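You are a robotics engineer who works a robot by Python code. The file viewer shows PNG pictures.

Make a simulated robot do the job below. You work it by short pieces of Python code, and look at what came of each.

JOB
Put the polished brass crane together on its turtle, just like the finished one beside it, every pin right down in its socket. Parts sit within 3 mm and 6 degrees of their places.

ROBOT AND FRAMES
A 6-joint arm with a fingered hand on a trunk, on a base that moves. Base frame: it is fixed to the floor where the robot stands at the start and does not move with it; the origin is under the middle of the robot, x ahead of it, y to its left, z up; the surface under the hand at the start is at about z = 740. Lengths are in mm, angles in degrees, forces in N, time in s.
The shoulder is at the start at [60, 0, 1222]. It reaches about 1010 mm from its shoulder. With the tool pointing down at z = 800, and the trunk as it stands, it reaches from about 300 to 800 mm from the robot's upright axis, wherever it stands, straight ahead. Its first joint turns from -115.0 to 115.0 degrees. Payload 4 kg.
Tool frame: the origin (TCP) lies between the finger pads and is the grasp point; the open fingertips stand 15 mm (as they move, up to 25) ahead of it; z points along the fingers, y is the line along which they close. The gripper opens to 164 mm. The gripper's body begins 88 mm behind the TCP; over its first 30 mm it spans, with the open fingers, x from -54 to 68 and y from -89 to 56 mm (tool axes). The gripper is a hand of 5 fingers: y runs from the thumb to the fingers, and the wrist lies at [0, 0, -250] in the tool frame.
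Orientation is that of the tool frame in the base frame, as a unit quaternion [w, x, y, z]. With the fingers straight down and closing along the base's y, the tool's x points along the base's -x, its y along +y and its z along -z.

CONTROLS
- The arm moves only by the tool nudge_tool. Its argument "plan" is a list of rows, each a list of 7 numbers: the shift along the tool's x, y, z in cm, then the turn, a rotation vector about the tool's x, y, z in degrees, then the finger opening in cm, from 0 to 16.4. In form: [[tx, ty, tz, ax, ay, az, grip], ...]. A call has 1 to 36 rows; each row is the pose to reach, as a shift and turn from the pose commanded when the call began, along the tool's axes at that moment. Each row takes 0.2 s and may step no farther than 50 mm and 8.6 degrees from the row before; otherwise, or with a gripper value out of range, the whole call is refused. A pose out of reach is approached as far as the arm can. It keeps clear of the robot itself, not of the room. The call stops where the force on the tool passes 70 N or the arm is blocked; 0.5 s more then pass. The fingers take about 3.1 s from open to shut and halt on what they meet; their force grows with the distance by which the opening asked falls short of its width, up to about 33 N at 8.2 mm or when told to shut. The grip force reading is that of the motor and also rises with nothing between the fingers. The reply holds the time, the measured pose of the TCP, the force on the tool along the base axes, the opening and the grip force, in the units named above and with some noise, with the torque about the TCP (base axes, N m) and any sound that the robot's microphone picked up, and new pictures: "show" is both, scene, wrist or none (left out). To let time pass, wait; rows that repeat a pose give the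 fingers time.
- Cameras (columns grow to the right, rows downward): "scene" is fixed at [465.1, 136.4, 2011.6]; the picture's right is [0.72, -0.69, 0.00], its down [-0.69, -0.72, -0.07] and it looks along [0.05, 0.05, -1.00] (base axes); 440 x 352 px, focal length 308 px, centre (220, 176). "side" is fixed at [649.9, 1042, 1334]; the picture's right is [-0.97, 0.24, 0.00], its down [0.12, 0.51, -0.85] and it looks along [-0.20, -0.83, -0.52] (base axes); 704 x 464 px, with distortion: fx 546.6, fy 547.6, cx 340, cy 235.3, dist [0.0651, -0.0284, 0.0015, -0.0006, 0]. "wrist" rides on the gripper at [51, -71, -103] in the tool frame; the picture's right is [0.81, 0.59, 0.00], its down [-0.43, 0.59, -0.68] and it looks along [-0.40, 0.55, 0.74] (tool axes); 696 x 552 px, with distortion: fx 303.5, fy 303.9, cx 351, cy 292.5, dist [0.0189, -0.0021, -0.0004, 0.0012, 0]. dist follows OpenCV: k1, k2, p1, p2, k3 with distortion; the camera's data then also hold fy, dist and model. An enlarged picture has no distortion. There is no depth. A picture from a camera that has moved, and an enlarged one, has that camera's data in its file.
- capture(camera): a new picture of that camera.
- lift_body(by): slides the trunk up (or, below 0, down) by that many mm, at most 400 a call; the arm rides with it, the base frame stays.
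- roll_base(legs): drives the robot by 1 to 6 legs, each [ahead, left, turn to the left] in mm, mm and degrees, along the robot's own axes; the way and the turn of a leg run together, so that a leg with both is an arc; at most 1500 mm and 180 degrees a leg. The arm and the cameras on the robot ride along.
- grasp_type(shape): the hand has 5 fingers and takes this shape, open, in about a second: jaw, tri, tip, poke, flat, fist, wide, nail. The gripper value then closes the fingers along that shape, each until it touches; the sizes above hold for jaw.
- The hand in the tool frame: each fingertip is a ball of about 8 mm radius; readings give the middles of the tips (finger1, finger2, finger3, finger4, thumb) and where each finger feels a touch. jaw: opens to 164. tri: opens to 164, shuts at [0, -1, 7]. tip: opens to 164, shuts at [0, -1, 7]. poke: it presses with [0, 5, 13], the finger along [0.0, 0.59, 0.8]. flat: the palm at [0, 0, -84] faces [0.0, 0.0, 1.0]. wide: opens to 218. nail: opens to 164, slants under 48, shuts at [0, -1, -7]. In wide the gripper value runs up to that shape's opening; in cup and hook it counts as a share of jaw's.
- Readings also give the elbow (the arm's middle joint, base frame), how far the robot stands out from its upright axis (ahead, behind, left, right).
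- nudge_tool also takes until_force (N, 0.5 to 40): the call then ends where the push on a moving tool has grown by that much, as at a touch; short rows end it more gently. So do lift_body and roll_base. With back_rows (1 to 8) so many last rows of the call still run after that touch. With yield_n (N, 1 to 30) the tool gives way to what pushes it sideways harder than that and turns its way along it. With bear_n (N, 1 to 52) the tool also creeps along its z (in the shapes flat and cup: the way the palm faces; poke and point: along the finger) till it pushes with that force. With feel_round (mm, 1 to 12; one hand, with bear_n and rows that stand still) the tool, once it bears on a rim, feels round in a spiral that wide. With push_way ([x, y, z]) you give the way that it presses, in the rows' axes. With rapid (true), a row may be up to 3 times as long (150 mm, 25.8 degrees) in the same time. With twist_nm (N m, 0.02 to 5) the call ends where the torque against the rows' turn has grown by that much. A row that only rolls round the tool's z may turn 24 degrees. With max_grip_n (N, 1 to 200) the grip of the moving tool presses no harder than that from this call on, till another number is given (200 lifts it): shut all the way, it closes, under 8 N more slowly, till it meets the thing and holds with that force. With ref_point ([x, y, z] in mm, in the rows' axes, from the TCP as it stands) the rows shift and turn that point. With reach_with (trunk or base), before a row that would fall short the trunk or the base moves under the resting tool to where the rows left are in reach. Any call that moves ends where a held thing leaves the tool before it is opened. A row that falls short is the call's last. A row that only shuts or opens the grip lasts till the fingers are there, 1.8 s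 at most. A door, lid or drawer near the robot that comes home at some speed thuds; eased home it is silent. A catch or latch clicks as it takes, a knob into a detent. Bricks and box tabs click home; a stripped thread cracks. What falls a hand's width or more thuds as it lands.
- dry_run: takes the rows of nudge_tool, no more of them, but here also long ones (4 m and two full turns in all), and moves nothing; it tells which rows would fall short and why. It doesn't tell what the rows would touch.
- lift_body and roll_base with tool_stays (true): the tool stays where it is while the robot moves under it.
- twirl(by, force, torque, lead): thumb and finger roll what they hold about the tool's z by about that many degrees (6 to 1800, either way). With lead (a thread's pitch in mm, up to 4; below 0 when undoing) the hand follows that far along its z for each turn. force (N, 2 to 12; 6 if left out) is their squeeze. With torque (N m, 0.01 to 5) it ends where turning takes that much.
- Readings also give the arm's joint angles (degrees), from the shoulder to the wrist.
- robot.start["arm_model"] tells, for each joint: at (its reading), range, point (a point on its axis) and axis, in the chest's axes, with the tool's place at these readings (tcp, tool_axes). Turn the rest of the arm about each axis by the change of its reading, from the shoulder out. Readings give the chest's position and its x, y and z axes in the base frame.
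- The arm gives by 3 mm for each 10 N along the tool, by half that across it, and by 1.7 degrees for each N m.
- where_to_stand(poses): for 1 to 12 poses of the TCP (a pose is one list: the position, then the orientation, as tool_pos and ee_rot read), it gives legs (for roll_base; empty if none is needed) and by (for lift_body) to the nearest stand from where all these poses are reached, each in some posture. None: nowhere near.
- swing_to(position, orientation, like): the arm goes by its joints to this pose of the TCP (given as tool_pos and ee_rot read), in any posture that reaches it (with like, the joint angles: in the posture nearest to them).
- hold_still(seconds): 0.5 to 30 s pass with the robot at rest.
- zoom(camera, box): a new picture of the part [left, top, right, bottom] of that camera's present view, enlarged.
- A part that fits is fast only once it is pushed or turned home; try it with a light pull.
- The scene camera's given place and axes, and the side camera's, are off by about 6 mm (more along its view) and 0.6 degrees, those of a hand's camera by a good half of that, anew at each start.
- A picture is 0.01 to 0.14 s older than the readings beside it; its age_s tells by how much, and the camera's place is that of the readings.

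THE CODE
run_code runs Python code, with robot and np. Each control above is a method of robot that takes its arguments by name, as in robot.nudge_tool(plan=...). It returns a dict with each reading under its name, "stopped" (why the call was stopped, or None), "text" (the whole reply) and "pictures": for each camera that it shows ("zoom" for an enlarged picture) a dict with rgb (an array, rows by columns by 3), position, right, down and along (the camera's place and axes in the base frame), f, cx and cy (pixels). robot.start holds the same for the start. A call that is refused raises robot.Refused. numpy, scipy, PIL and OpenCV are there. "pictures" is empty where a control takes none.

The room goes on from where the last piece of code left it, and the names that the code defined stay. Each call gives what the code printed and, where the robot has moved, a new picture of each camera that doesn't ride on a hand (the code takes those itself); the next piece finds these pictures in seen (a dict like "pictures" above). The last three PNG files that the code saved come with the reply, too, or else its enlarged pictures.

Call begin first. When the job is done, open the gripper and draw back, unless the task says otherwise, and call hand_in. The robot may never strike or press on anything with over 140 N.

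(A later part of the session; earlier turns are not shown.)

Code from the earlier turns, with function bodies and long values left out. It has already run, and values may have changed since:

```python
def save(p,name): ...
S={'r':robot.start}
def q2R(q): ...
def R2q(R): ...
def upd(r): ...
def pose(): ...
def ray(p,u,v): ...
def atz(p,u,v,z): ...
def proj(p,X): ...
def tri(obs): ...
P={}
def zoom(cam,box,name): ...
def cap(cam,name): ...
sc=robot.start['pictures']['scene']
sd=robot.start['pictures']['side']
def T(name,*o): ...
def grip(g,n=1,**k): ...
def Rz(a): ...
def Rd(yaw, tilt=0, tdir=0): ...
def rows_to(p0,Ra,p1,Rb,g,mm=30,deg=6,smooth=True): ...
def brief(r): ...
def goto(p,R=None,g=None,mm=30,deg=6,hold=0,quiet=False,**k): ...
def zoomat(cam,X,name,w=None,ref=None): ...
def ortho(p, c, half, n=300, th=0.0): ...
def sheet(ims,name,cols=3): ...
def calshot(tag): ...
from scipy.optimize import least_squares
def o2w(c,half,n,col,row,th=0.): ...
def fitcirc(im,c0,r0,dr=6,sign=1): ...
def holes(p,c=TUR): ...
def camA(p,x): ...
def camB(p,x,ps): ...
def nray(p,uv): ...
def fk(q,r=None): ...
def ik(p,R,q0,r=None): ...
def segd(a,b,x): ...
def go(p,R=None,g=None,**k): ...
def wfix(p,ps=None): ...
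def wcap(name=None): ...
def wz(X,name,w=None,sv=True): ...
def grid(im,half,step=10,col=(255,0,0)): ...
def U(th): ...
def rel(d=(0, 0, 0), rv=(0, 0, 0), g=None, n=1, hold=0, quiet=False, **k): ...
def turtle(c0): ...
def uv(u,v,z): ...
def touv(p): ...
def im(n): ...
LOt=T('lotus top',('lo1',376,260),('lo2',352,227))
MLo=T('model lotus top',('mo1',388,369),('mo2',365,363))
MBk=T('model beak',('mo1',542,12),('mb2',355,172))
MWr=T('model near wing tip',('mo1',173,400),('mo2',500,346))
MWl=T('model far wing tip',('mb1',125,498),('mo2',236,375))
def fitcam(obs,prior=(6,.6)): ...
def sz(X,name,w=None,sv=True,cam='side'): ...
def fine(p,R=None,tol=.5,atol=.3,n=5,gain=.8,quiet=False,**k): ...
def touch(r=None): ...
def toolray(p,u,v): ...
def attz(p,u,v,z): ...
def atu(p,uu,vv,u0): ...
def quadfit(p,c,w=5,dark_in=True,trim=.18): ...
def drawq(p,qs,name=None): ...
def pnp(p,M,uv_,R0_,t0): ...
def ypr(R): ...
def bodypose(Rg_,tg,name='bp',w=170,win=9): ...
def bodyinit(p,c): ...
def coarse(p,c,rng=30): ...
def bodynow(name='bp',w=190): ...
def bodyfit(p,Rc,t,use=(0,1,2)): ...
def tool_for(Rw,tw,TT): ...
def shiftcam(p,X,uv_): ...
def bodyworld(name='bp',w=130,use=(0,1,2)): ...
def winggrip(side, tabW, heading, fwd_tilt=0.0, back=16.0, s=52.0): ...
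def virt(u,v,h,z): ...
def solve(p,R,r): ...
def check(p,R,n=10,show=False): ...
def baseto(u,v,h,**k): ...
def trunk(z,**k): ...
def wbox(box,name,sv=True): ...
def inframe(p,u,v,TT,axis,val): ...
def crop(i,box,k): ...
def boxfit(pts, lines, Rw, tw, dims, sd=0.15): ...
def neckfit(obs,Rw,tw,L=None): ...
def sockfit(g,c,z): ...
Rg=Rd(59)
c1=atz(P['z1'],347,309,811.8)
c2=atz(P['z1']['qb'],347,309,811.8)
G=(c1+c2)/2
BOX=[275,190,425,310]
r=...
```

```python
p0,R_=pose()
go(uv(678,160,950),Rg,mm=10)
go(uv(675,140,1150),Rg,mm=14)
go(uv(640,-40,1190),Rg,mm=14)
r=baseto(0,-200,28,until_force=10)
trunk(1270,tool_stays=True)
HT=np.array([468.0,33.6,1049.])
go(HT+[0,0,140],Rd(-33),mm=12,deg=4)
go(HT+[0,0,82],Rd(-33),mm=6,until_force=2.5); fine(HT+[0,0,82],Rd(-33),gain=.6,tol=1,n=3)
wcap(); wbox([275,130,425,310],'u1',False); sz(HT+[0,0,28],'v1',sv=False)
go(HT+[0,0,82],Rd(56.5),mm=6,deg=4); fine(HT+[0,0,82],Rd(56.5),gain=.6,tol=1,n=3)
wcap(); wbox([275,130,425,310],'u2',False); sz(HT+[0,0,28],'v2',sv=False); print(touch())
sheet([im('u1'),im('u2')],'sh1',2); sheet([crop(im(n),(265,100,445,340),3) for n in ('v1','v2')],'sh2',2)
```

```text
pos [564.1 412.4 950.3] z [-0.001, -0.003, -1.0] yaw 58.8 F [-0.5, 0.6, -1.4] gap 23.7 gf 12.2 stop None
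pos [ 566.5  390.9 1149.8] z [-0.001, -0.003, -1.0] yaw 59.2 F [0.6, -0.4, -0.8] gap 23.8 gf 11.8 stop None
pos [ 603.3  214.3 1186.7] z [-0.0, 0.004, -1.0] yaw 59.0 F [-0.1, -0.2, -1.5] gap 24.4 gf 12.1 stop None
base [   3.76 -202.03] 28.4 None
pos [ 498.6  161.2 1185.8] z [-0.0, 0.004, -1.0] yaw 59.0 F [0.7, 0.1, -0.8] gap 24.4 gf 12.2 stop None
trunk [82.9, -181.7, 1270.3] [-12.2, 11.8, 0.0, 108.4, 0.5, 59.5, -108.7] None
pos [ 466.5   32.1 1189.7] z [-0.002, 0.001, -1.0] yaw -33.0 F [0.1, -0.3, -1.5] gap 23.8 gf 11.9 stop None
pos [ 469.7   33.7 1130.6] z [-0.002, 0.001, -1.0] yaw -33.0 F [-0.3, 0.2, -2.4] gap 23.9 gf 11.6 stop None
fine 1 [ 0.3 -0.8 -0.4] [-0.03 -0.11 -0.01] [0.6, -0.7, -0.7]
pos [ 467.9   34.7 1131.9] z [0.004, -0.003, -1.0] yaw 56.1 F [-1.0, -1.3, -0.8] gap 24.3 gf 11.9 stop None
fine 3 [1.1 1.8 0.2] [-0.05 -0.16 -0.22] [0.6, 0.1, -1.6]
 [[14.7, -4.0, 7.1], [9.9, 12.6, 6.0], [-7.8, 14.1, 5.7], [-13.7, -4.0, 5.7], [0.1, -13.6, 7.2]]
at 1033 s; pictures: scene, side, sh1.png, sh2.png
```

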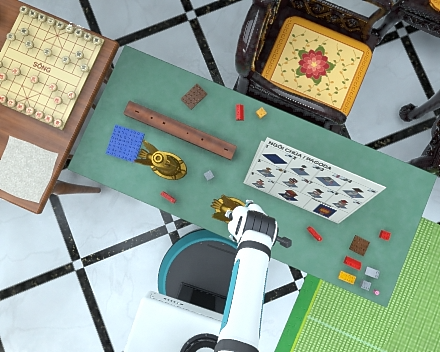

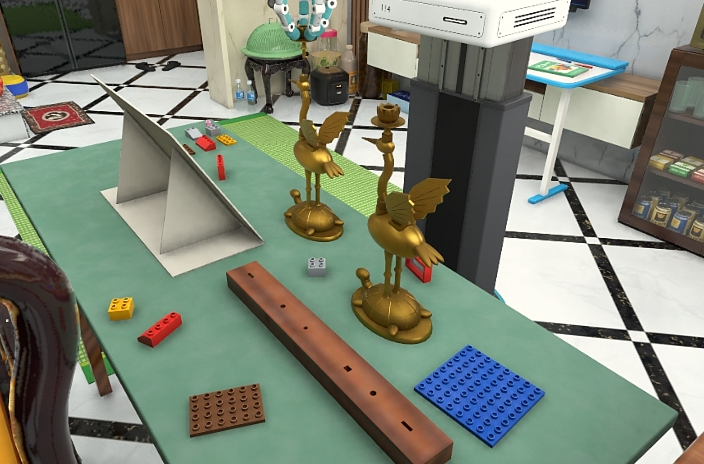

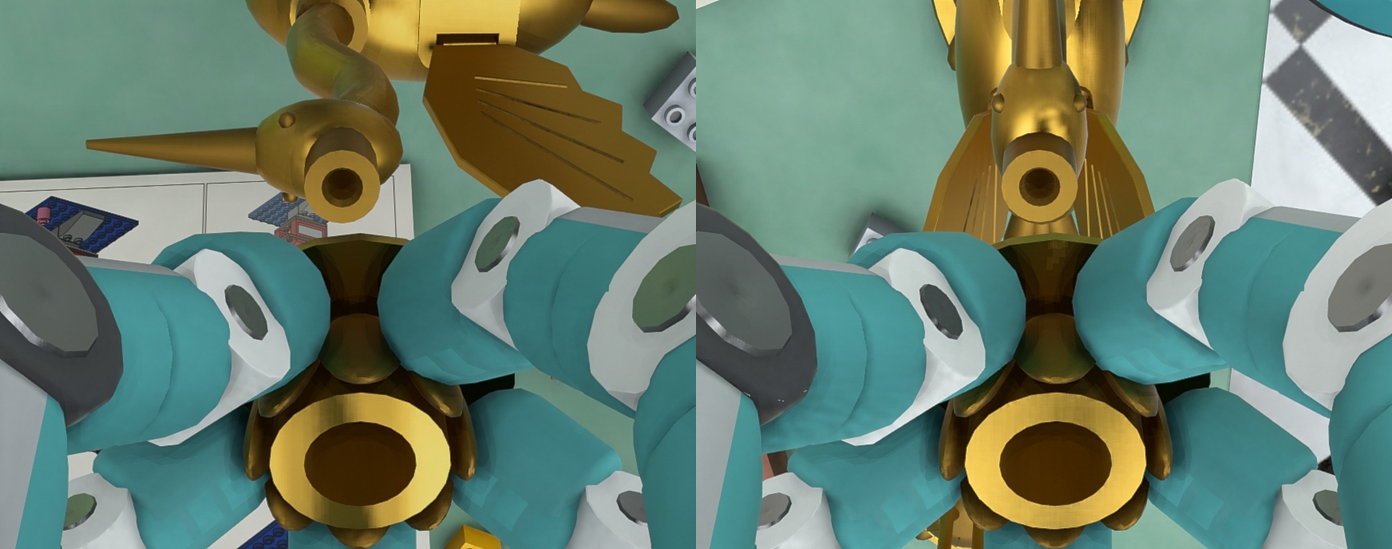

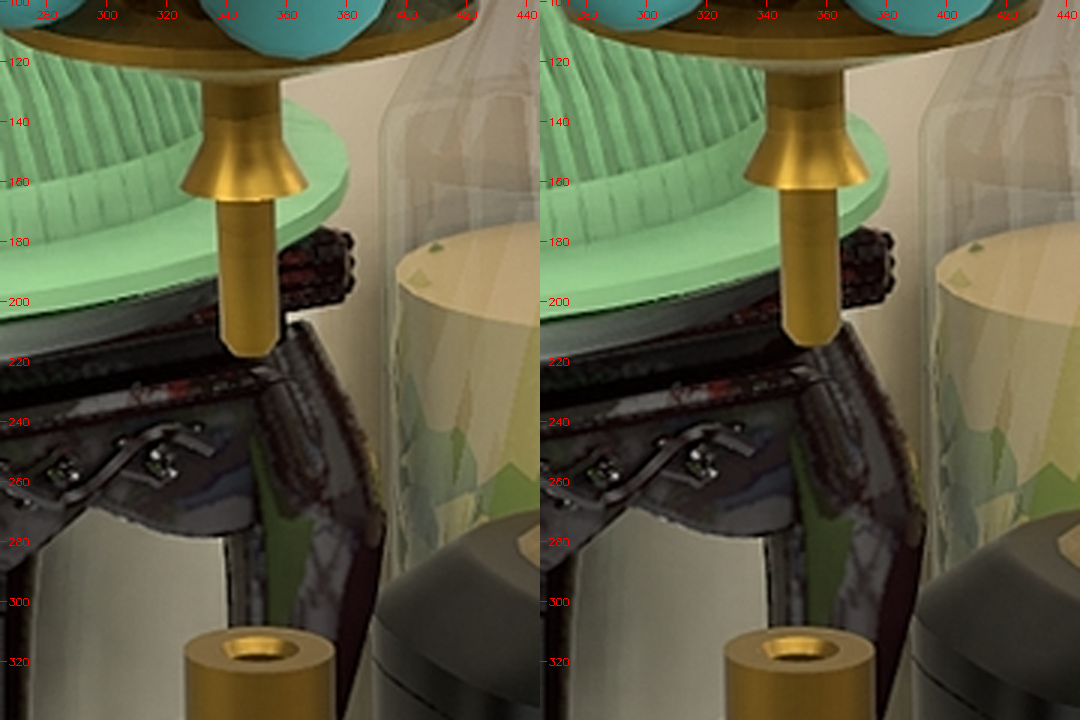

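```python
obs=[('u1','v1',(342,186),(360,463),(347.8,217.8),(345.8,162.2)),('u2','v2',(344,185),(360,462),(355.2,214.5),(353.5,158.8))]
def f(x):
    tip=x[:3]; ax=np.array([x[3],x[4],-1.]);ax/=np.linalg.norm(ax); Sk=x[5:8]; o=[]
    for k,(un,vn,so,top,tp,sh) in enumerate(obs):
        g=P[un]['qb']; p0,R_=P[un]['ps']; d=x[8+3*k:11+3*k]; sc_=dict(P[vn]); sc_['position']=sc_['position']+x[14]*sc_['right']+x[15]*sc_['down']
        def r(c,X,u,s=.15): return list((proj(c,X)-u)/c['f']*np.linalg.norm(X-c['position'])/s)
        o+=r(g,Sk-d,so)+r(g,p0+R_@(tip+ax*(x[16]+37.5)),top)+r(sc_,p0+d+R_@tip,tp)+r(sc_,p0+d+R_@(tip+ax*x[16]),sh)+r(sc_,Sk,(351.2,316.2))
    return np.r_[o,x[8:14]/.7,x[14:16]/3,x[3:5]/.05,(Sk-HT)/2]
s=least_squares(f,np.r_[0,0,51,0,0,HT,np.zeros(8),16.5]); x=s.x; print(x,'\n',s.fun.round(1),'\n',np.sqrt(np.diag(np.linalg.inv(s.jac.T@s.jac))))
tipT=x[:3].copy(); axT=np.array([x[3],x[4],-1.]);axT/=np.linalg.norm(axT); print('tilt',np.degrees(x[3:5]))
p0,R_=pose(); print('tip - socket now',p0+x[11:14]+R_@tipT-x[5:8], 'axis',R_@axT)
Sq=x[5:8]-x[11:14]; Lp=x[16]
```

```text
[   0.12    0.79   51.59    0.      0.02  467.61   32.18 1048.8     0.35   -0.6    -0.49   -0.25    0.72    0.55    1.16    0.96   16.53] 
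 [-0.2 -0.  -0.2 -0.6 -0.1 -0.   0.1 -0.1 -0.3  0.1  0.4  0.5 -0.2  0.3 -1.   0.   1.5 -0.1 -0.3  0.1  0.5 -0.9 -0.7 -0.4  1.   0.8  0.4  0.3  0.   0.4 -0.2
 -0.7 -0.1] 
 [0.32 0.36 0.9  0.01 0.01 0.49 0.54 0.95 0.56 0.5  0.48 0.55 0.51 0.48 0.49 1.02 0.14]
tilt [0.08 1.11]
tip - socket now [-1.82  0.72 30.97] axis [-0.01  0.01  1.  ]
at 1033 s; pictures: none, as the robot has not moved
```

```python
pt=Sq+[0,0,3.5]-R_@tipT
go(pt,R_,mm=3,until_force=2); fine(pt,R_,gain=.6,tol=.5,n=6,until_force=2)
wcap(); wbox([275,130,425,310],'u3',False); sz(HT+[0,0,28],'v3',sv=False); sheet([im('u3'),crop(im('v3'),(290,220,420,350),4)],'sh1',2); print(pose()[0])
```

```text
pos [ 469.3   31.1 1102. ] z [-0.005, 0.002, -1.0] yaw 56.7 F [-0.1, -0.4, -1.9] gap 24.2 gf 11.6 stop None
fine 1 [ 0.12 -0.42 -0.17] [-0.05 -0.16 -0.  ] [1.1, -0.7, -0.5]
[ 468.6   31.5 1103.5]
at 1037 s; pictures: scene, side, sh1.png
```

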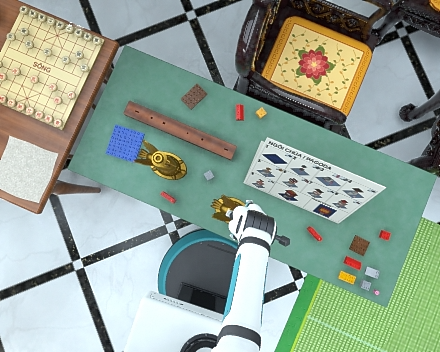

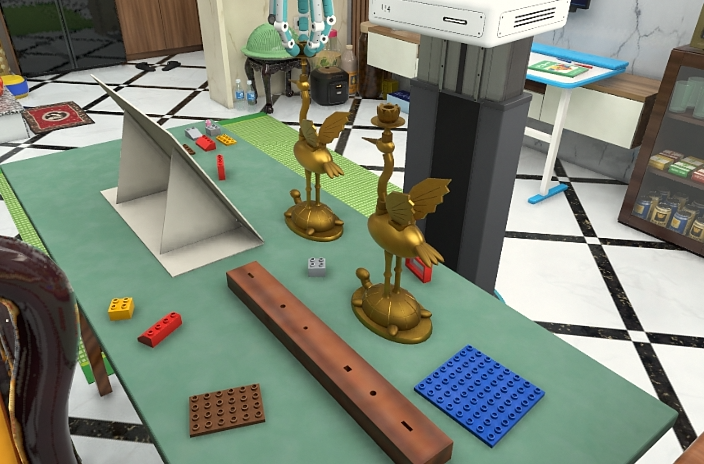

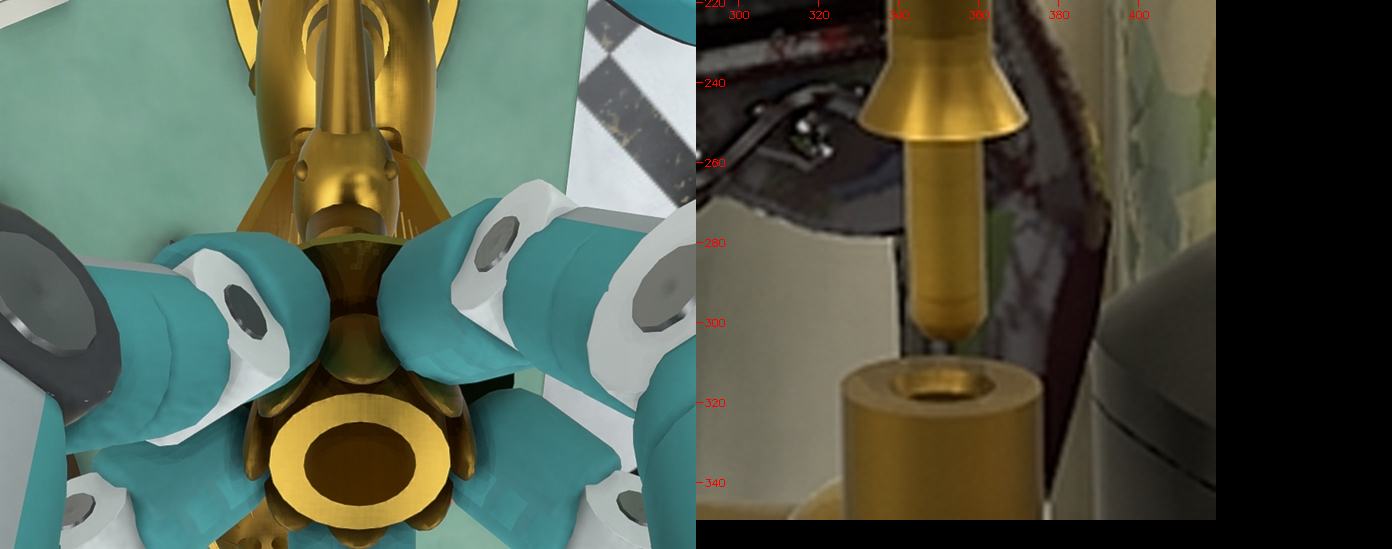

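```python
rel((.4,0,0),hold=1); print('expected seat',1103.5-4-16.5)
for i in range(9):
    r=rel((0,0,-3),n=4,hold=2,until_force=2.5)
    if r['stopped']: break
wcap(); print(S['r']['mean force'],S['r']['wrist_torque'],touch()); sz(HT+[0,0,28],'v3',sv=False); sheet([crop(im('v3'),(260,220,450,400),4)],'sh1',1)
```

```text
pos [ 469.7   32.4 1102.8] z [-0.005, 0.002, -1.0] yaw 56.7 F [0.3, -0.5, -0.6] gap 24.2 gf 12.3 stop None
expected seat 1083.0
pos [ 470.2   32.5 1101.4] z [-0.005, 0.002, -1.0] yaw 56.7 F [-0.04, 0.17, -1.13] gap 24.1 gf 11.8 stop None
pos [ 468.9   32.4 1097. ] z [-0.005, 0.002, -1.0] yaw 56.7 F [-0.12, -0.09, -1.37] gap 24.2 gf 12.0 stop None
pos [ 469.6   31.3 1093.6] z [-0.005, 0.002, -1.0] yaw 56.7 F [-0.36, -0.21, -1.1] gap 24.2 gf 12.3 stop None
pos [ 469.6   31.8 1091.1] z [-0.005, 0.002, -1.0] yaw 56.7 F [-0.16, 0.22, -1.28] gap 24.2 gf 11.8 stop None
pos [ 469.8   33.8 1088.8] z [-0.005, 0.002, -1.0] yaw 56.7 F [-0.24, 0.22, -1.12] gap 24.2 gf 12.1 stop None
pos [ 469.    32.4 1085.2] z [-0.005, 0.002, -1.0] yaw 56.7 F [-0.14, 0.0, -0.97] gap 23.2 gf 12.2 stop None
pos [ 471.3   34.  1084.1] z [-0.005, 0.002, -1.0] yaw 56.7 F [0.1, -0.5, 0.0] gap 23.1 gf 12.2 stop stopped in row 5: the force on the tool changed by as much as was asked; the commanded pose now lies on the row's line, as far along as the tool got
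[-0.39, -0.06, 0.06] [0.0, 0.03, -0.02]  [[15.4, -4.1, 5.9], [10.1, 14.3, 7.6], [-8.8, 13.7, 5.6], [-14.3, -5.2, 5.7], [0.7, -14.7, 6.5]]
at 1051 s; pictures: scene, side, sh1.png
```

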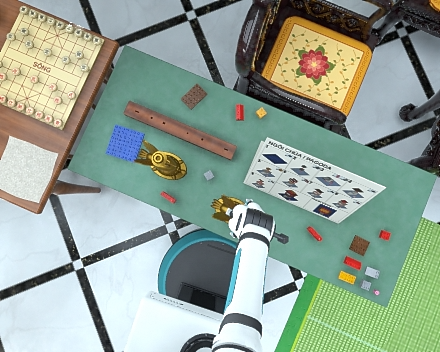

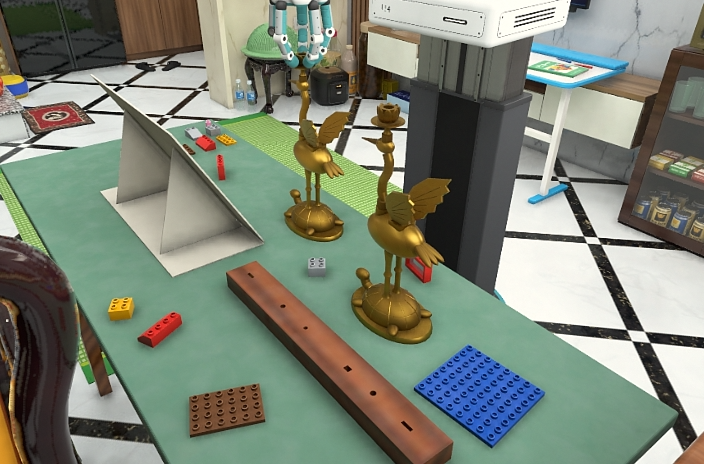

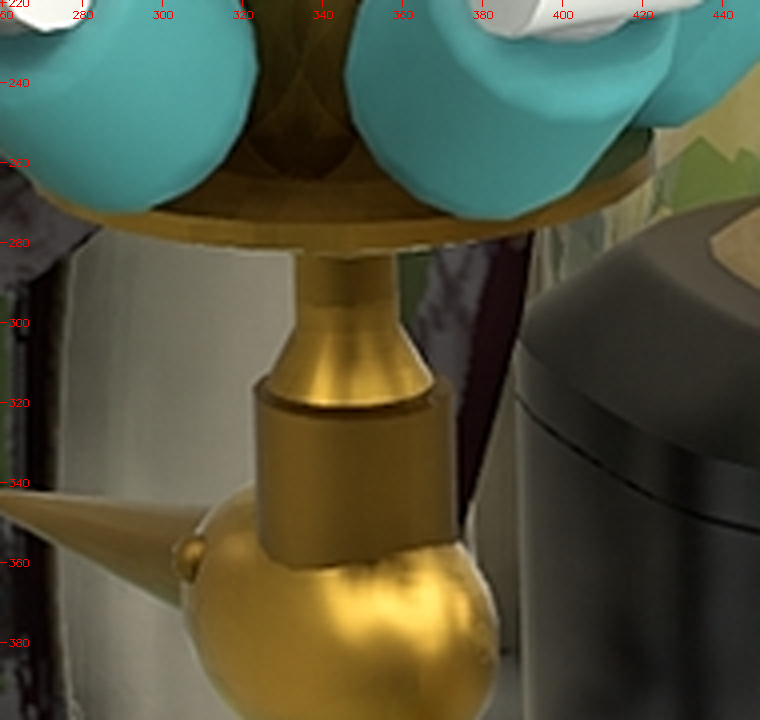

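```python
NOM=np.array([460.3,53.5,0])+30.3*U(-70.1); print(NOM)
sz([462,50,950],'r0',300,sv=False)
for i in range(4):
    r=rel((-.15,-2.0,0),n=3,hold=3,until_force=2)
    if r['stopped']: break
wcap(); print(S['r']['mean force'],S['r']['wrist_torque'],pose()[0]); sz([462,50,950],'r1',300,sv=False); sheet([im('r0')[:,200:520],im('r1')[:,200:520]],'sh1',2)
```

```text
[470.61  25.01   0.  ]
pos [ 470.6   32.  1084. ] z [-0.005, 0.002, -1.0] yaw 56.7 F [-0.05, 0.23, -0.36] gap 24.1 gf 12.4 stop stopped in row 6: the force on the tool changed by as much as was asked; the commanded pose now lies on the row's line, as far along as the tool got
[0.35, 0.18, -0.86] [-0.03, 0.01, 0.05] [ 470.7   32.  1084. ]
at 1054 s; pictures: scene, side, sh1.png
```

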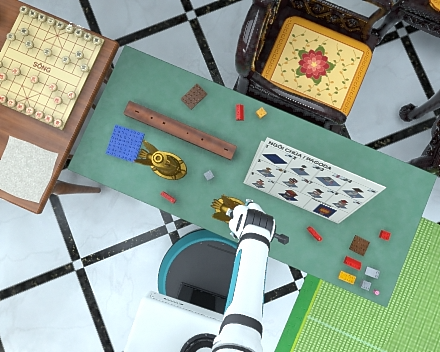

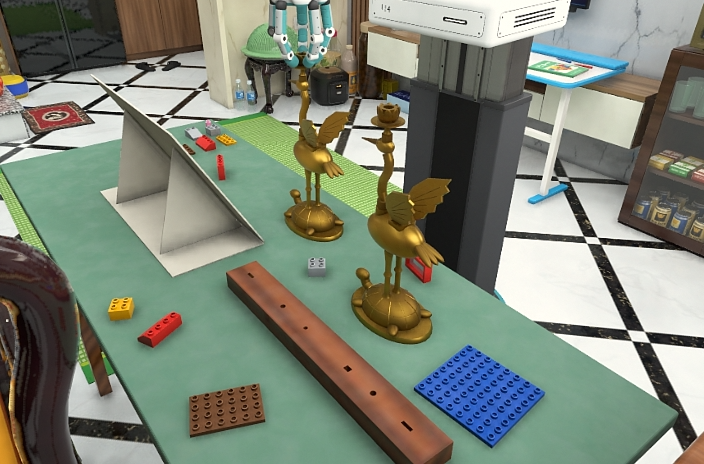

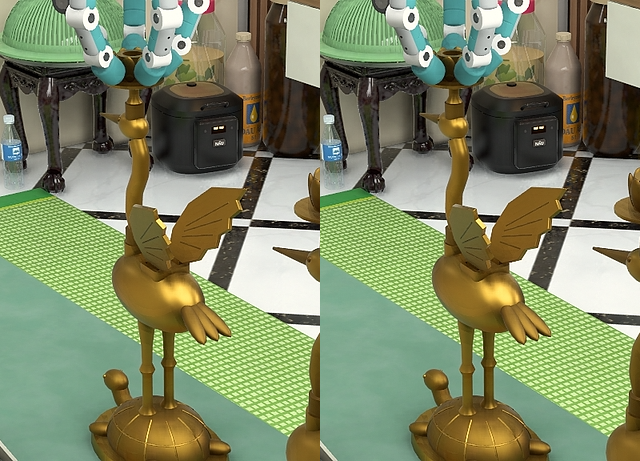

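```python
for i in range(7):
    p0,_=pose(); e=np.array([NOM[0]+.3,NOM[1]-.8,0])-[p0[0],p0[1],0]
    if np.linalg.norm(e)<.8: break
    r=rel(e*min(.8,1.5/np.linalg.norm(e)),n=2,hold=5,until_force=3.5)
    F=r.get('mean force',r['force'])
    if r['stopped'] or np.hypot(F[0],F[1])>1.1: break
wcap(); print(S['r']['mean force'],S['r']['wrist_torque'],pose()[0]); sz([462,50,950],'r2',300,sv=False); sz(HT+[0,0,28],'v3',sv=False); sheet([im('r0')[:,200:520],im('r2')[:,200:520],crop(im('v3'),(260,220,420,373),3)],'sh1',3)
```

```text
pos [ 470.6   29.1 1083. ] z [-0.005, 0.002, -1.0] yaw 56.7 F [0.15, 0.05, -0.79] gap 23.8 gf 12.5 stop None
pos [ 471.3   28.9 1083.9] z [-0.005, 0.002, -1.0] yaw 56.7 F [0.34, 0.07, -0.67] gap 23.7 gf 11.9 stop None
pos [ 471.1   27.5 1083. ] z [-0.005, 0.002, -1.0] yaw 56.7 F [0.2, 0.16, -1.01] gap 23.5 gf 12.0 stop None
pos [ 471.    27.2 1084.1] z [-0.005, 0.002, -1.0] yaw 56.7 F [0.12, -0.01, -1.18] gap 23.9 gf 12.8 stop None
pos [ 469.2   24.5 1083.2] z [-0.005, 0.002, -1.0] yaw 56.7 F [0.08, 0.11, -0.98] gap 23.9 gf 12.1 stop None
pos [ 472.7   24.2 1084.2] z [-0.005, 0.002, -1.0] yaw 56.7 F [-0.28, -0.14, -1.07] gap 23.9 gf 12.2 stop None
pos [ 470.7   24.7 1083.8] z [-0.005, 0.002, -1.0] yaw 56.7 F [0.15, 0.23, -0.69] gap 23.9 gf 12.0 stop None
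[-0.03, -0.25, -0.98] [-0.01, -0.02, 0.01] [ 470.7   24.7 1083.8]
at 1068 s; pictures: scene, side, sh1.png
```

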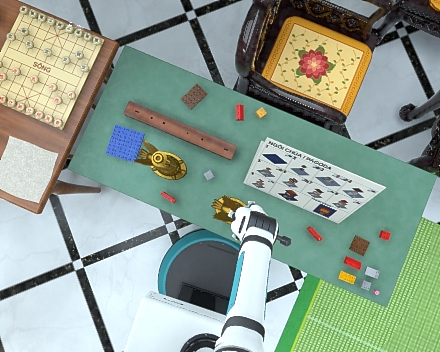

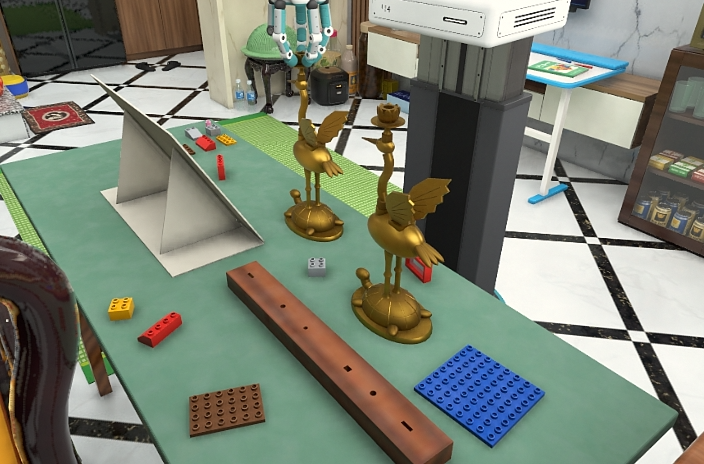

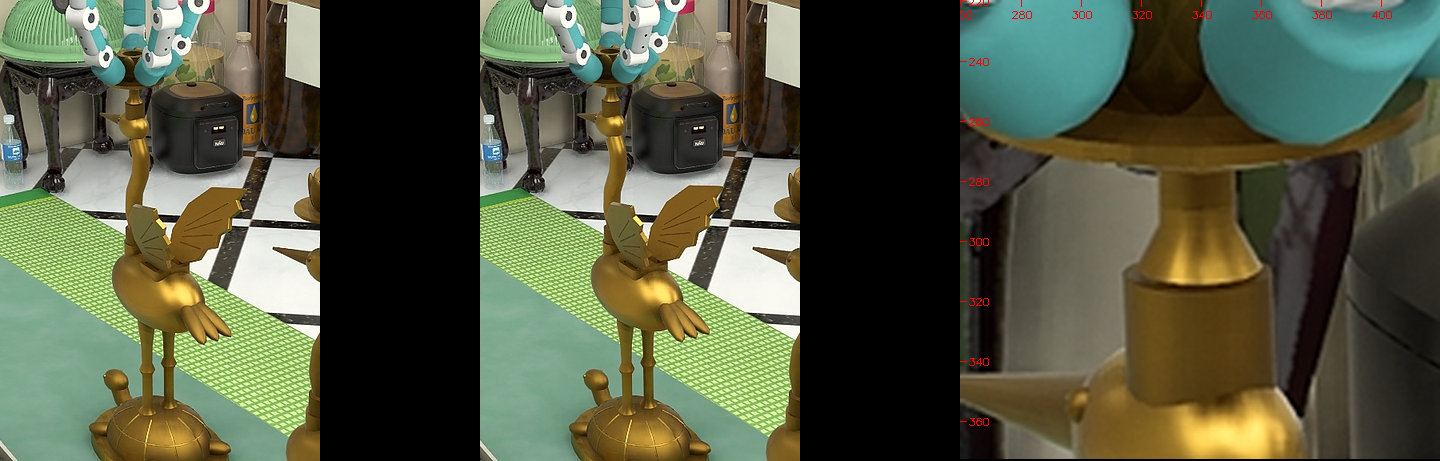

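```python
r=rel((0,0,-3),n=6,hold=3,until_force=6)
r=rel((0,0,0),hold=4)
r=rel(g=0,hold=3,max_grip_n=3)
r=rel(g=34,hold=3); print(touch())
r=rel(g=60,hold=4); print(touch())
p0,R_=pose()
go(p0+[0,0,50],R_,mm=4,until_force=3)
ims=[]
for k in range(3):
    upd(robot.hold_still(seconds=[.5,5,15][k])); sz(HT+[0,0,28],'v3',sv=False); ims.append(crop(im('v3'),(250,160,430,400),2))
sheet(ims,'sh1',3); wcap(); wz([470.6,25,1075],'f1',140)
```

```text
pos [ 471.4   25.1 1081.1] z [-0.003, 0.001, -1.0] yaw 56.7 F [0.47, -0.47, 3.24] gap 23.9 gf 12.0 stop None
pos [ 471.4   25.  1081.1] z [-0.003, 0.001, -1.0] yaw 56.7 F [0.12, -0.13, 3.12] gap 23.9 gf 12.0 stop None
pos [ 471.5   25.1 1081.1] z [-0.003, 0.001, -1.0] yaw 56.7 F [0.35, -0.23, 3.55] gap 24.9 gf 3.1 stop None
pos [ 471.6   25.5 1080.9] z [-0.005, 0.002, -1.0] yaw 56.7 F [0.02, -0.19, 0.32] gap 33.9 gf 0.0 stop None
none
pos [ 471.6   25.5 1080.9] z [-0.005, 0.002, -1.0] yaw 56.7 F [0.18, -0.01, -0.16] gap 58.7 gf 0.1 stop None
none
pos [ 471.1   23.8 1129.7] z [-0.004, -0.0, -1.0] yaw 56.6 F [0.5, 0.3, -0.3] gap 58.8 gf 0.1 stop None
at 1101 s; pictures: scene, side, sh1.png, f1.png
```

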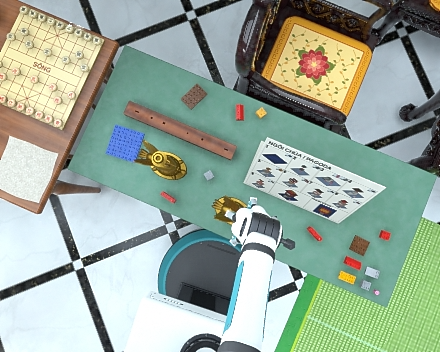

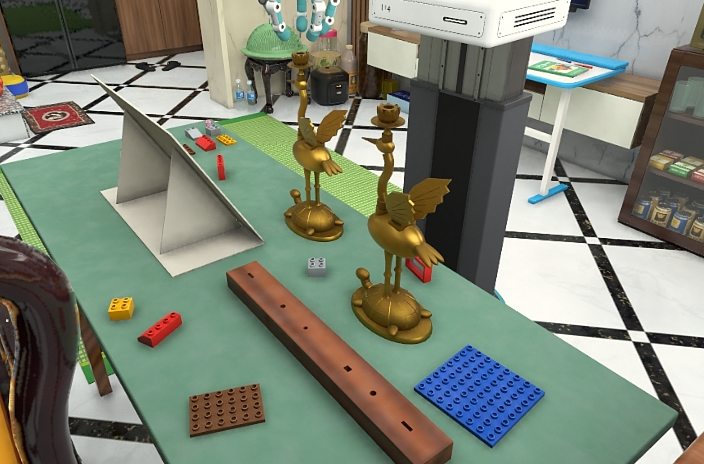

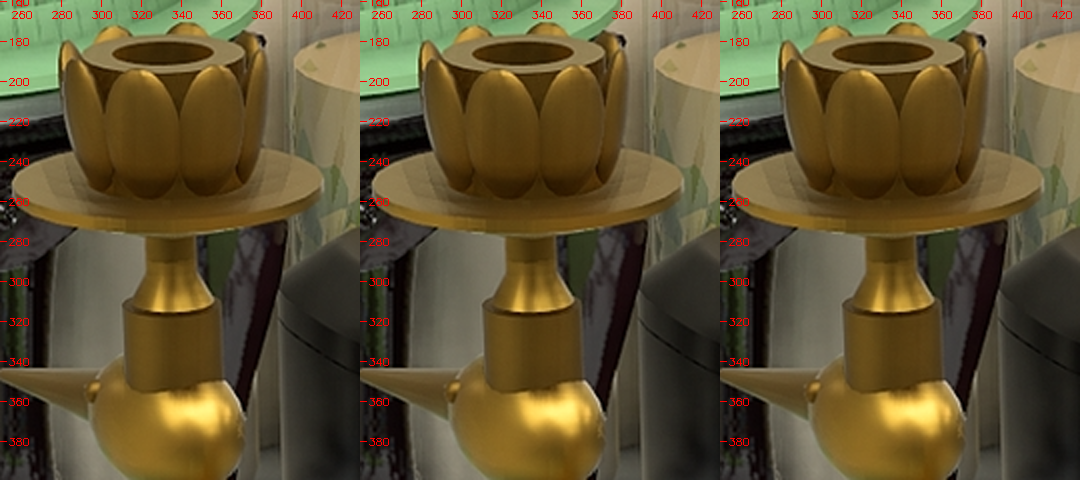

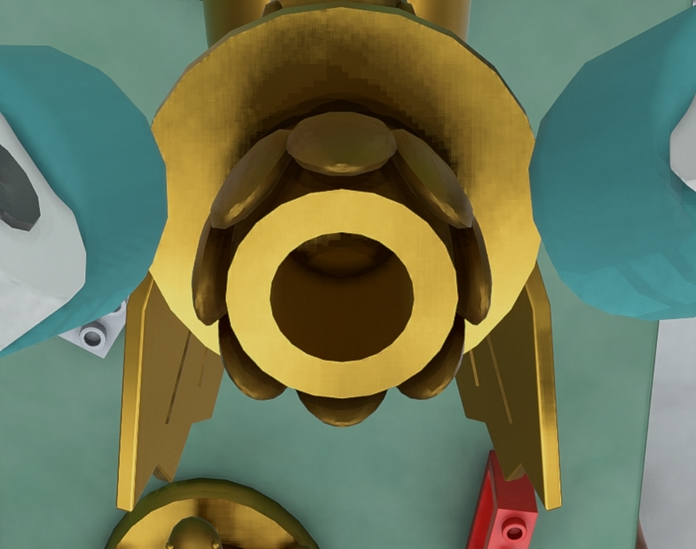

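```python
C0=np.array([460.3,53.5,0]); HD=-70.1
def cf(X): return Rz(-HD)@(X-C0)
go(C0+Rz(HD)@[141,0,1165],Rd(HD+180-54+0),g=160,mm=12)
wcap(); wz(C0+Rz(HD)@[5,0,1030],'F1',200,sv=False)
go(C0+Rz(HD)@[16,-109,1170],Rd(HD+90-54),mm=12)
wcap(); wz(C0+Rz(HD)@[6,0,1030],'F2',200,sv=False); wz(C0+Rz(HD)@[6,0,880],'F3',150,sv=False)
sheet([im('F1'),im('F2')],'sh1',2); sheet([im('F3'),im('ms1')],'sh2',2)
```

```text
pos [ 507.9  -78.9 1165.9] z [0.0, -0.004, -1.0] yaw 56.2 F [0.2, 0.1, -0.5] gap 159.9 gf 0.1 stop None
Traceback (most recent call last):
  File "code117", line 6, in <module>
    go(C0+Rz(HD)@[16,-109,1170],Rd(HD+90-54),mm=12)
    ~~^^^^^^^^^^^^^^^^^^^^^^^^^^^^^^^^^^^^^^^^^^^^^
  File "code16", line 35, in go
    if b: raise RuntimeError(str(b))
          ^^^^^^^^^^^^^^^^^^^^^^^^^^
RuntimeError: ['j1=-17', 'j1=-19']
at 1105 s; pictures: scene, side, 1009_zoom.png
```

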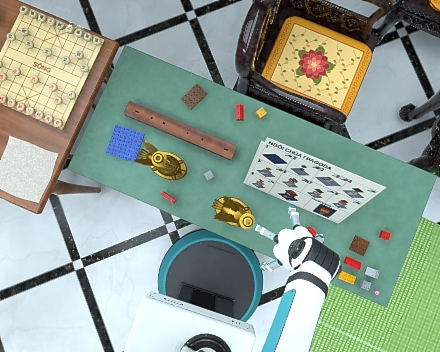

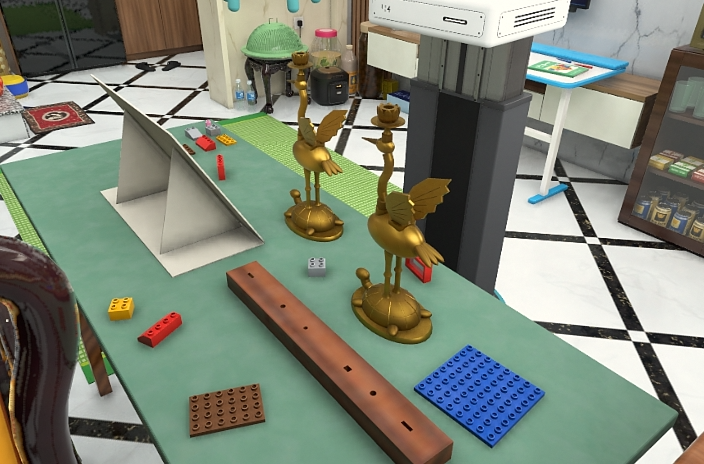

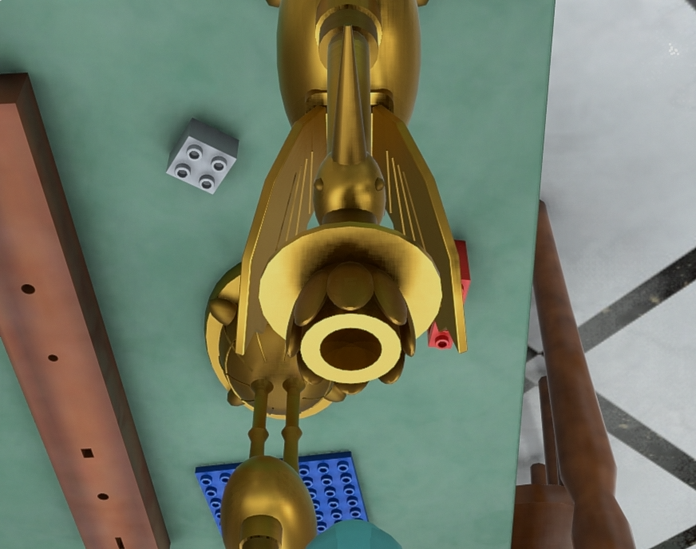

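```python
r=baseto(-110,-200,28.4,until_force=10)
go(C0+Rz(HD)@[16,-109,1170],Rd(HD+90-54),mm=12)
wcap(); wz(C0+Rz(HD)@[6,0,1030],'F2',200,sv=False); wz(C0+Rz(HD)@[6,0,880],'F3',150,sv=False)
sheet([im('F2'),im('ms2')],'sh1',2); sheet([im('F3'),im('ms1')],'sh2',2)
```

```text
base [-111.39 -200.73] 28.6 None
pos [ 401.8 -122.1 1165.5] z [0.0, -0.004, -1.0] yaw 56.2 F [-0.3, 0.1, -0.4] gap 159.9 gf 0.2 stop None
pos [ 362.6   -0.3 1169.8] z [-0.001, -0.002, -1.0] yaw -34.2 F [-0.7, 0.2, 0.1] gap 159.9 gf 0.1 stop None
at 1113 s; pictures: scene, side, sh1.png, sh2.png
```

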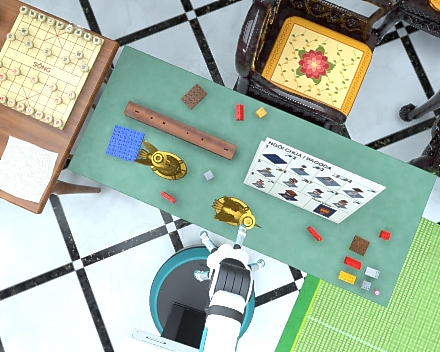

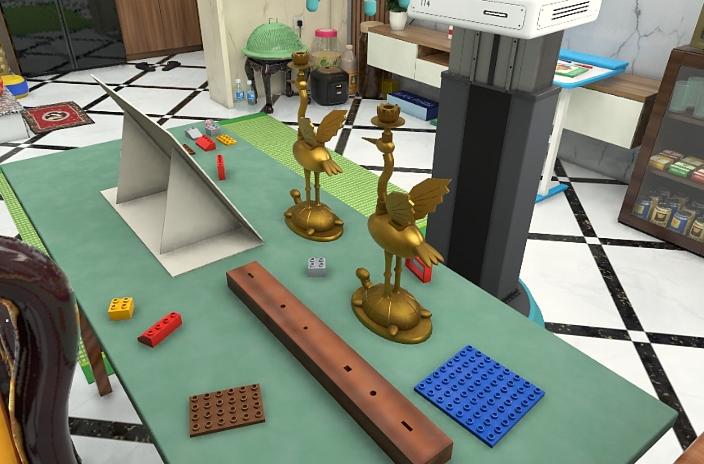

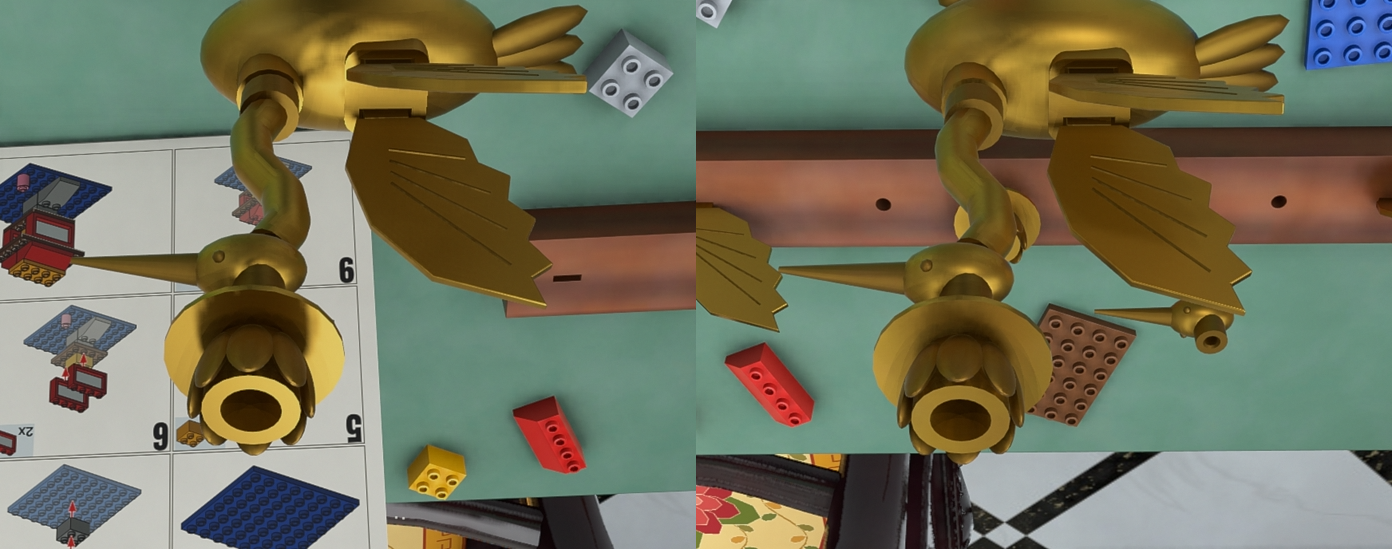

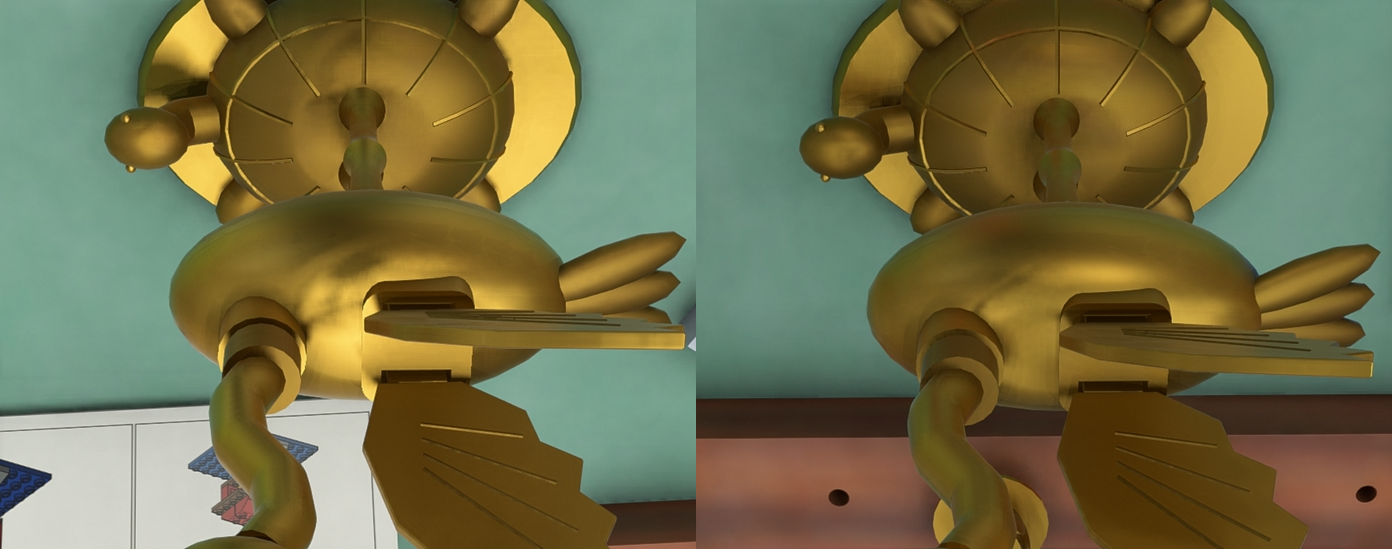

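```python
for n,a,b in [('lotus',(350,348),(250,411)),('beak',(348,26),(73,260)),('left tip',(244,354),(546,305)),('right tip',(459,351),(586,92))]:
    X,e=tri([(P['F1'],*a),(P['F2'],*b)]); print(n,cf(X),e)
print('near foot',cf(atz(P['F3'],362,111,783.5)))
M0=uv(509.3,191.4,0)
for n,X in [('lotus',MLo),('beak',MBk),('left',MWl),('right',MWr)]: print('model',n,Rz(67)@(X-M0))
go(uv(330,-300,1200),Rd(-34),mm=15)
a=sz([460,54,915],'e1',330,sv=False); b=sz([400,375,915],'e2',440,sv=False); sheet([im('e1')[:,190:520],im('e2')[:,190:520]],'sh1',2)
n=robot.capture(camera='scene')['pictures']['scene']['rgb']; n2=robot.capture(camera='side')['pictures']['side']['rgb']
d=lambda a,b:np.clip(np.abs(np.asarray(a).astype(int)-np.asarray(b).astype(int))*3,0,255).astype(np.uint8)
sheet([d(n,sc['rgb']),d(n2,sd['rgb'])],'sh2',2)
```

```text
lotus [  32.1    -0.42 1085.78] [0.4 0.4]
beak [  86.8    -0.14 1023.38] [0.42 0.42]
left tip [-63.05  38.38 999.49] [0.16 0.16]
right tip [-62.73 -41.37 998.56] [0.14 0.14]
near foot [ -0.05 -11.47 783.5 ]
model lotus [  31.72    1.01 1088.1 ]
model beak [  87.1     0.94 1026.09]
model left [ -60.08   39.43 1003.01]
model right [ -58.58  -37.61 1004.56]
pos [ 420.1 -146.7 1201.5] z [0.0, 0.0, -1.0] yaw -34.1 F [-0.1, -0.2, -0.1] gap 159.9 gf 0.1 stop None
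at 1116 s; pictures: scene, side, sh1.png, sh2.png
```

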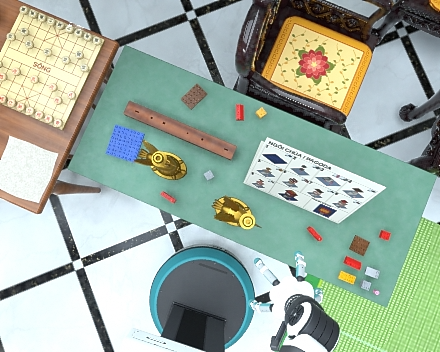

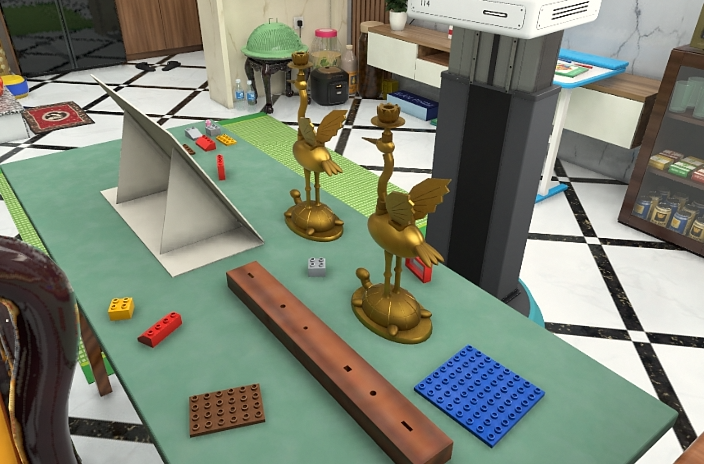

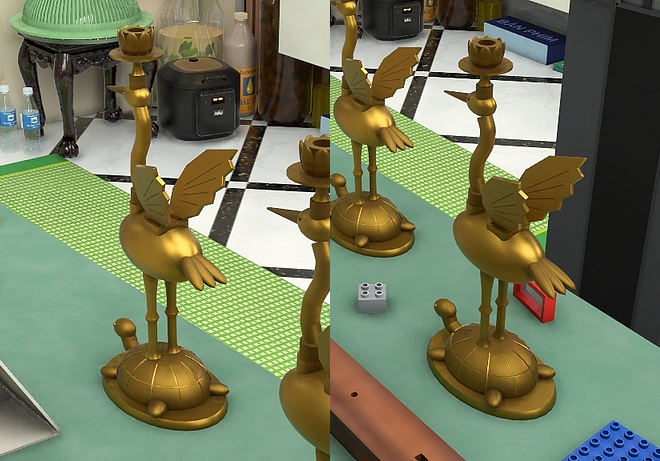

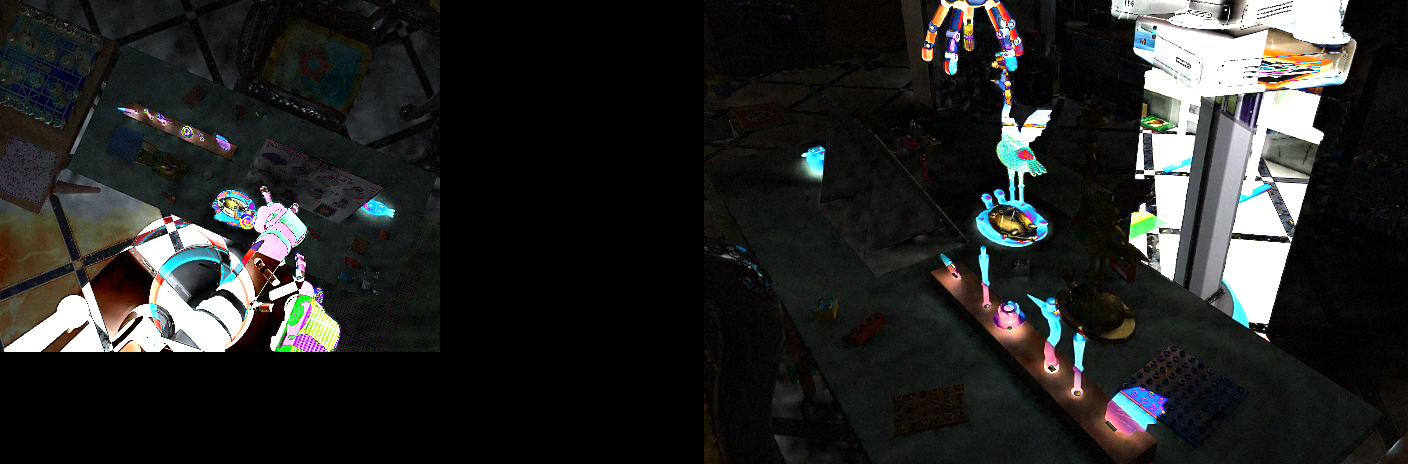

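Request:
hand_in()

```text
Handed in.
```

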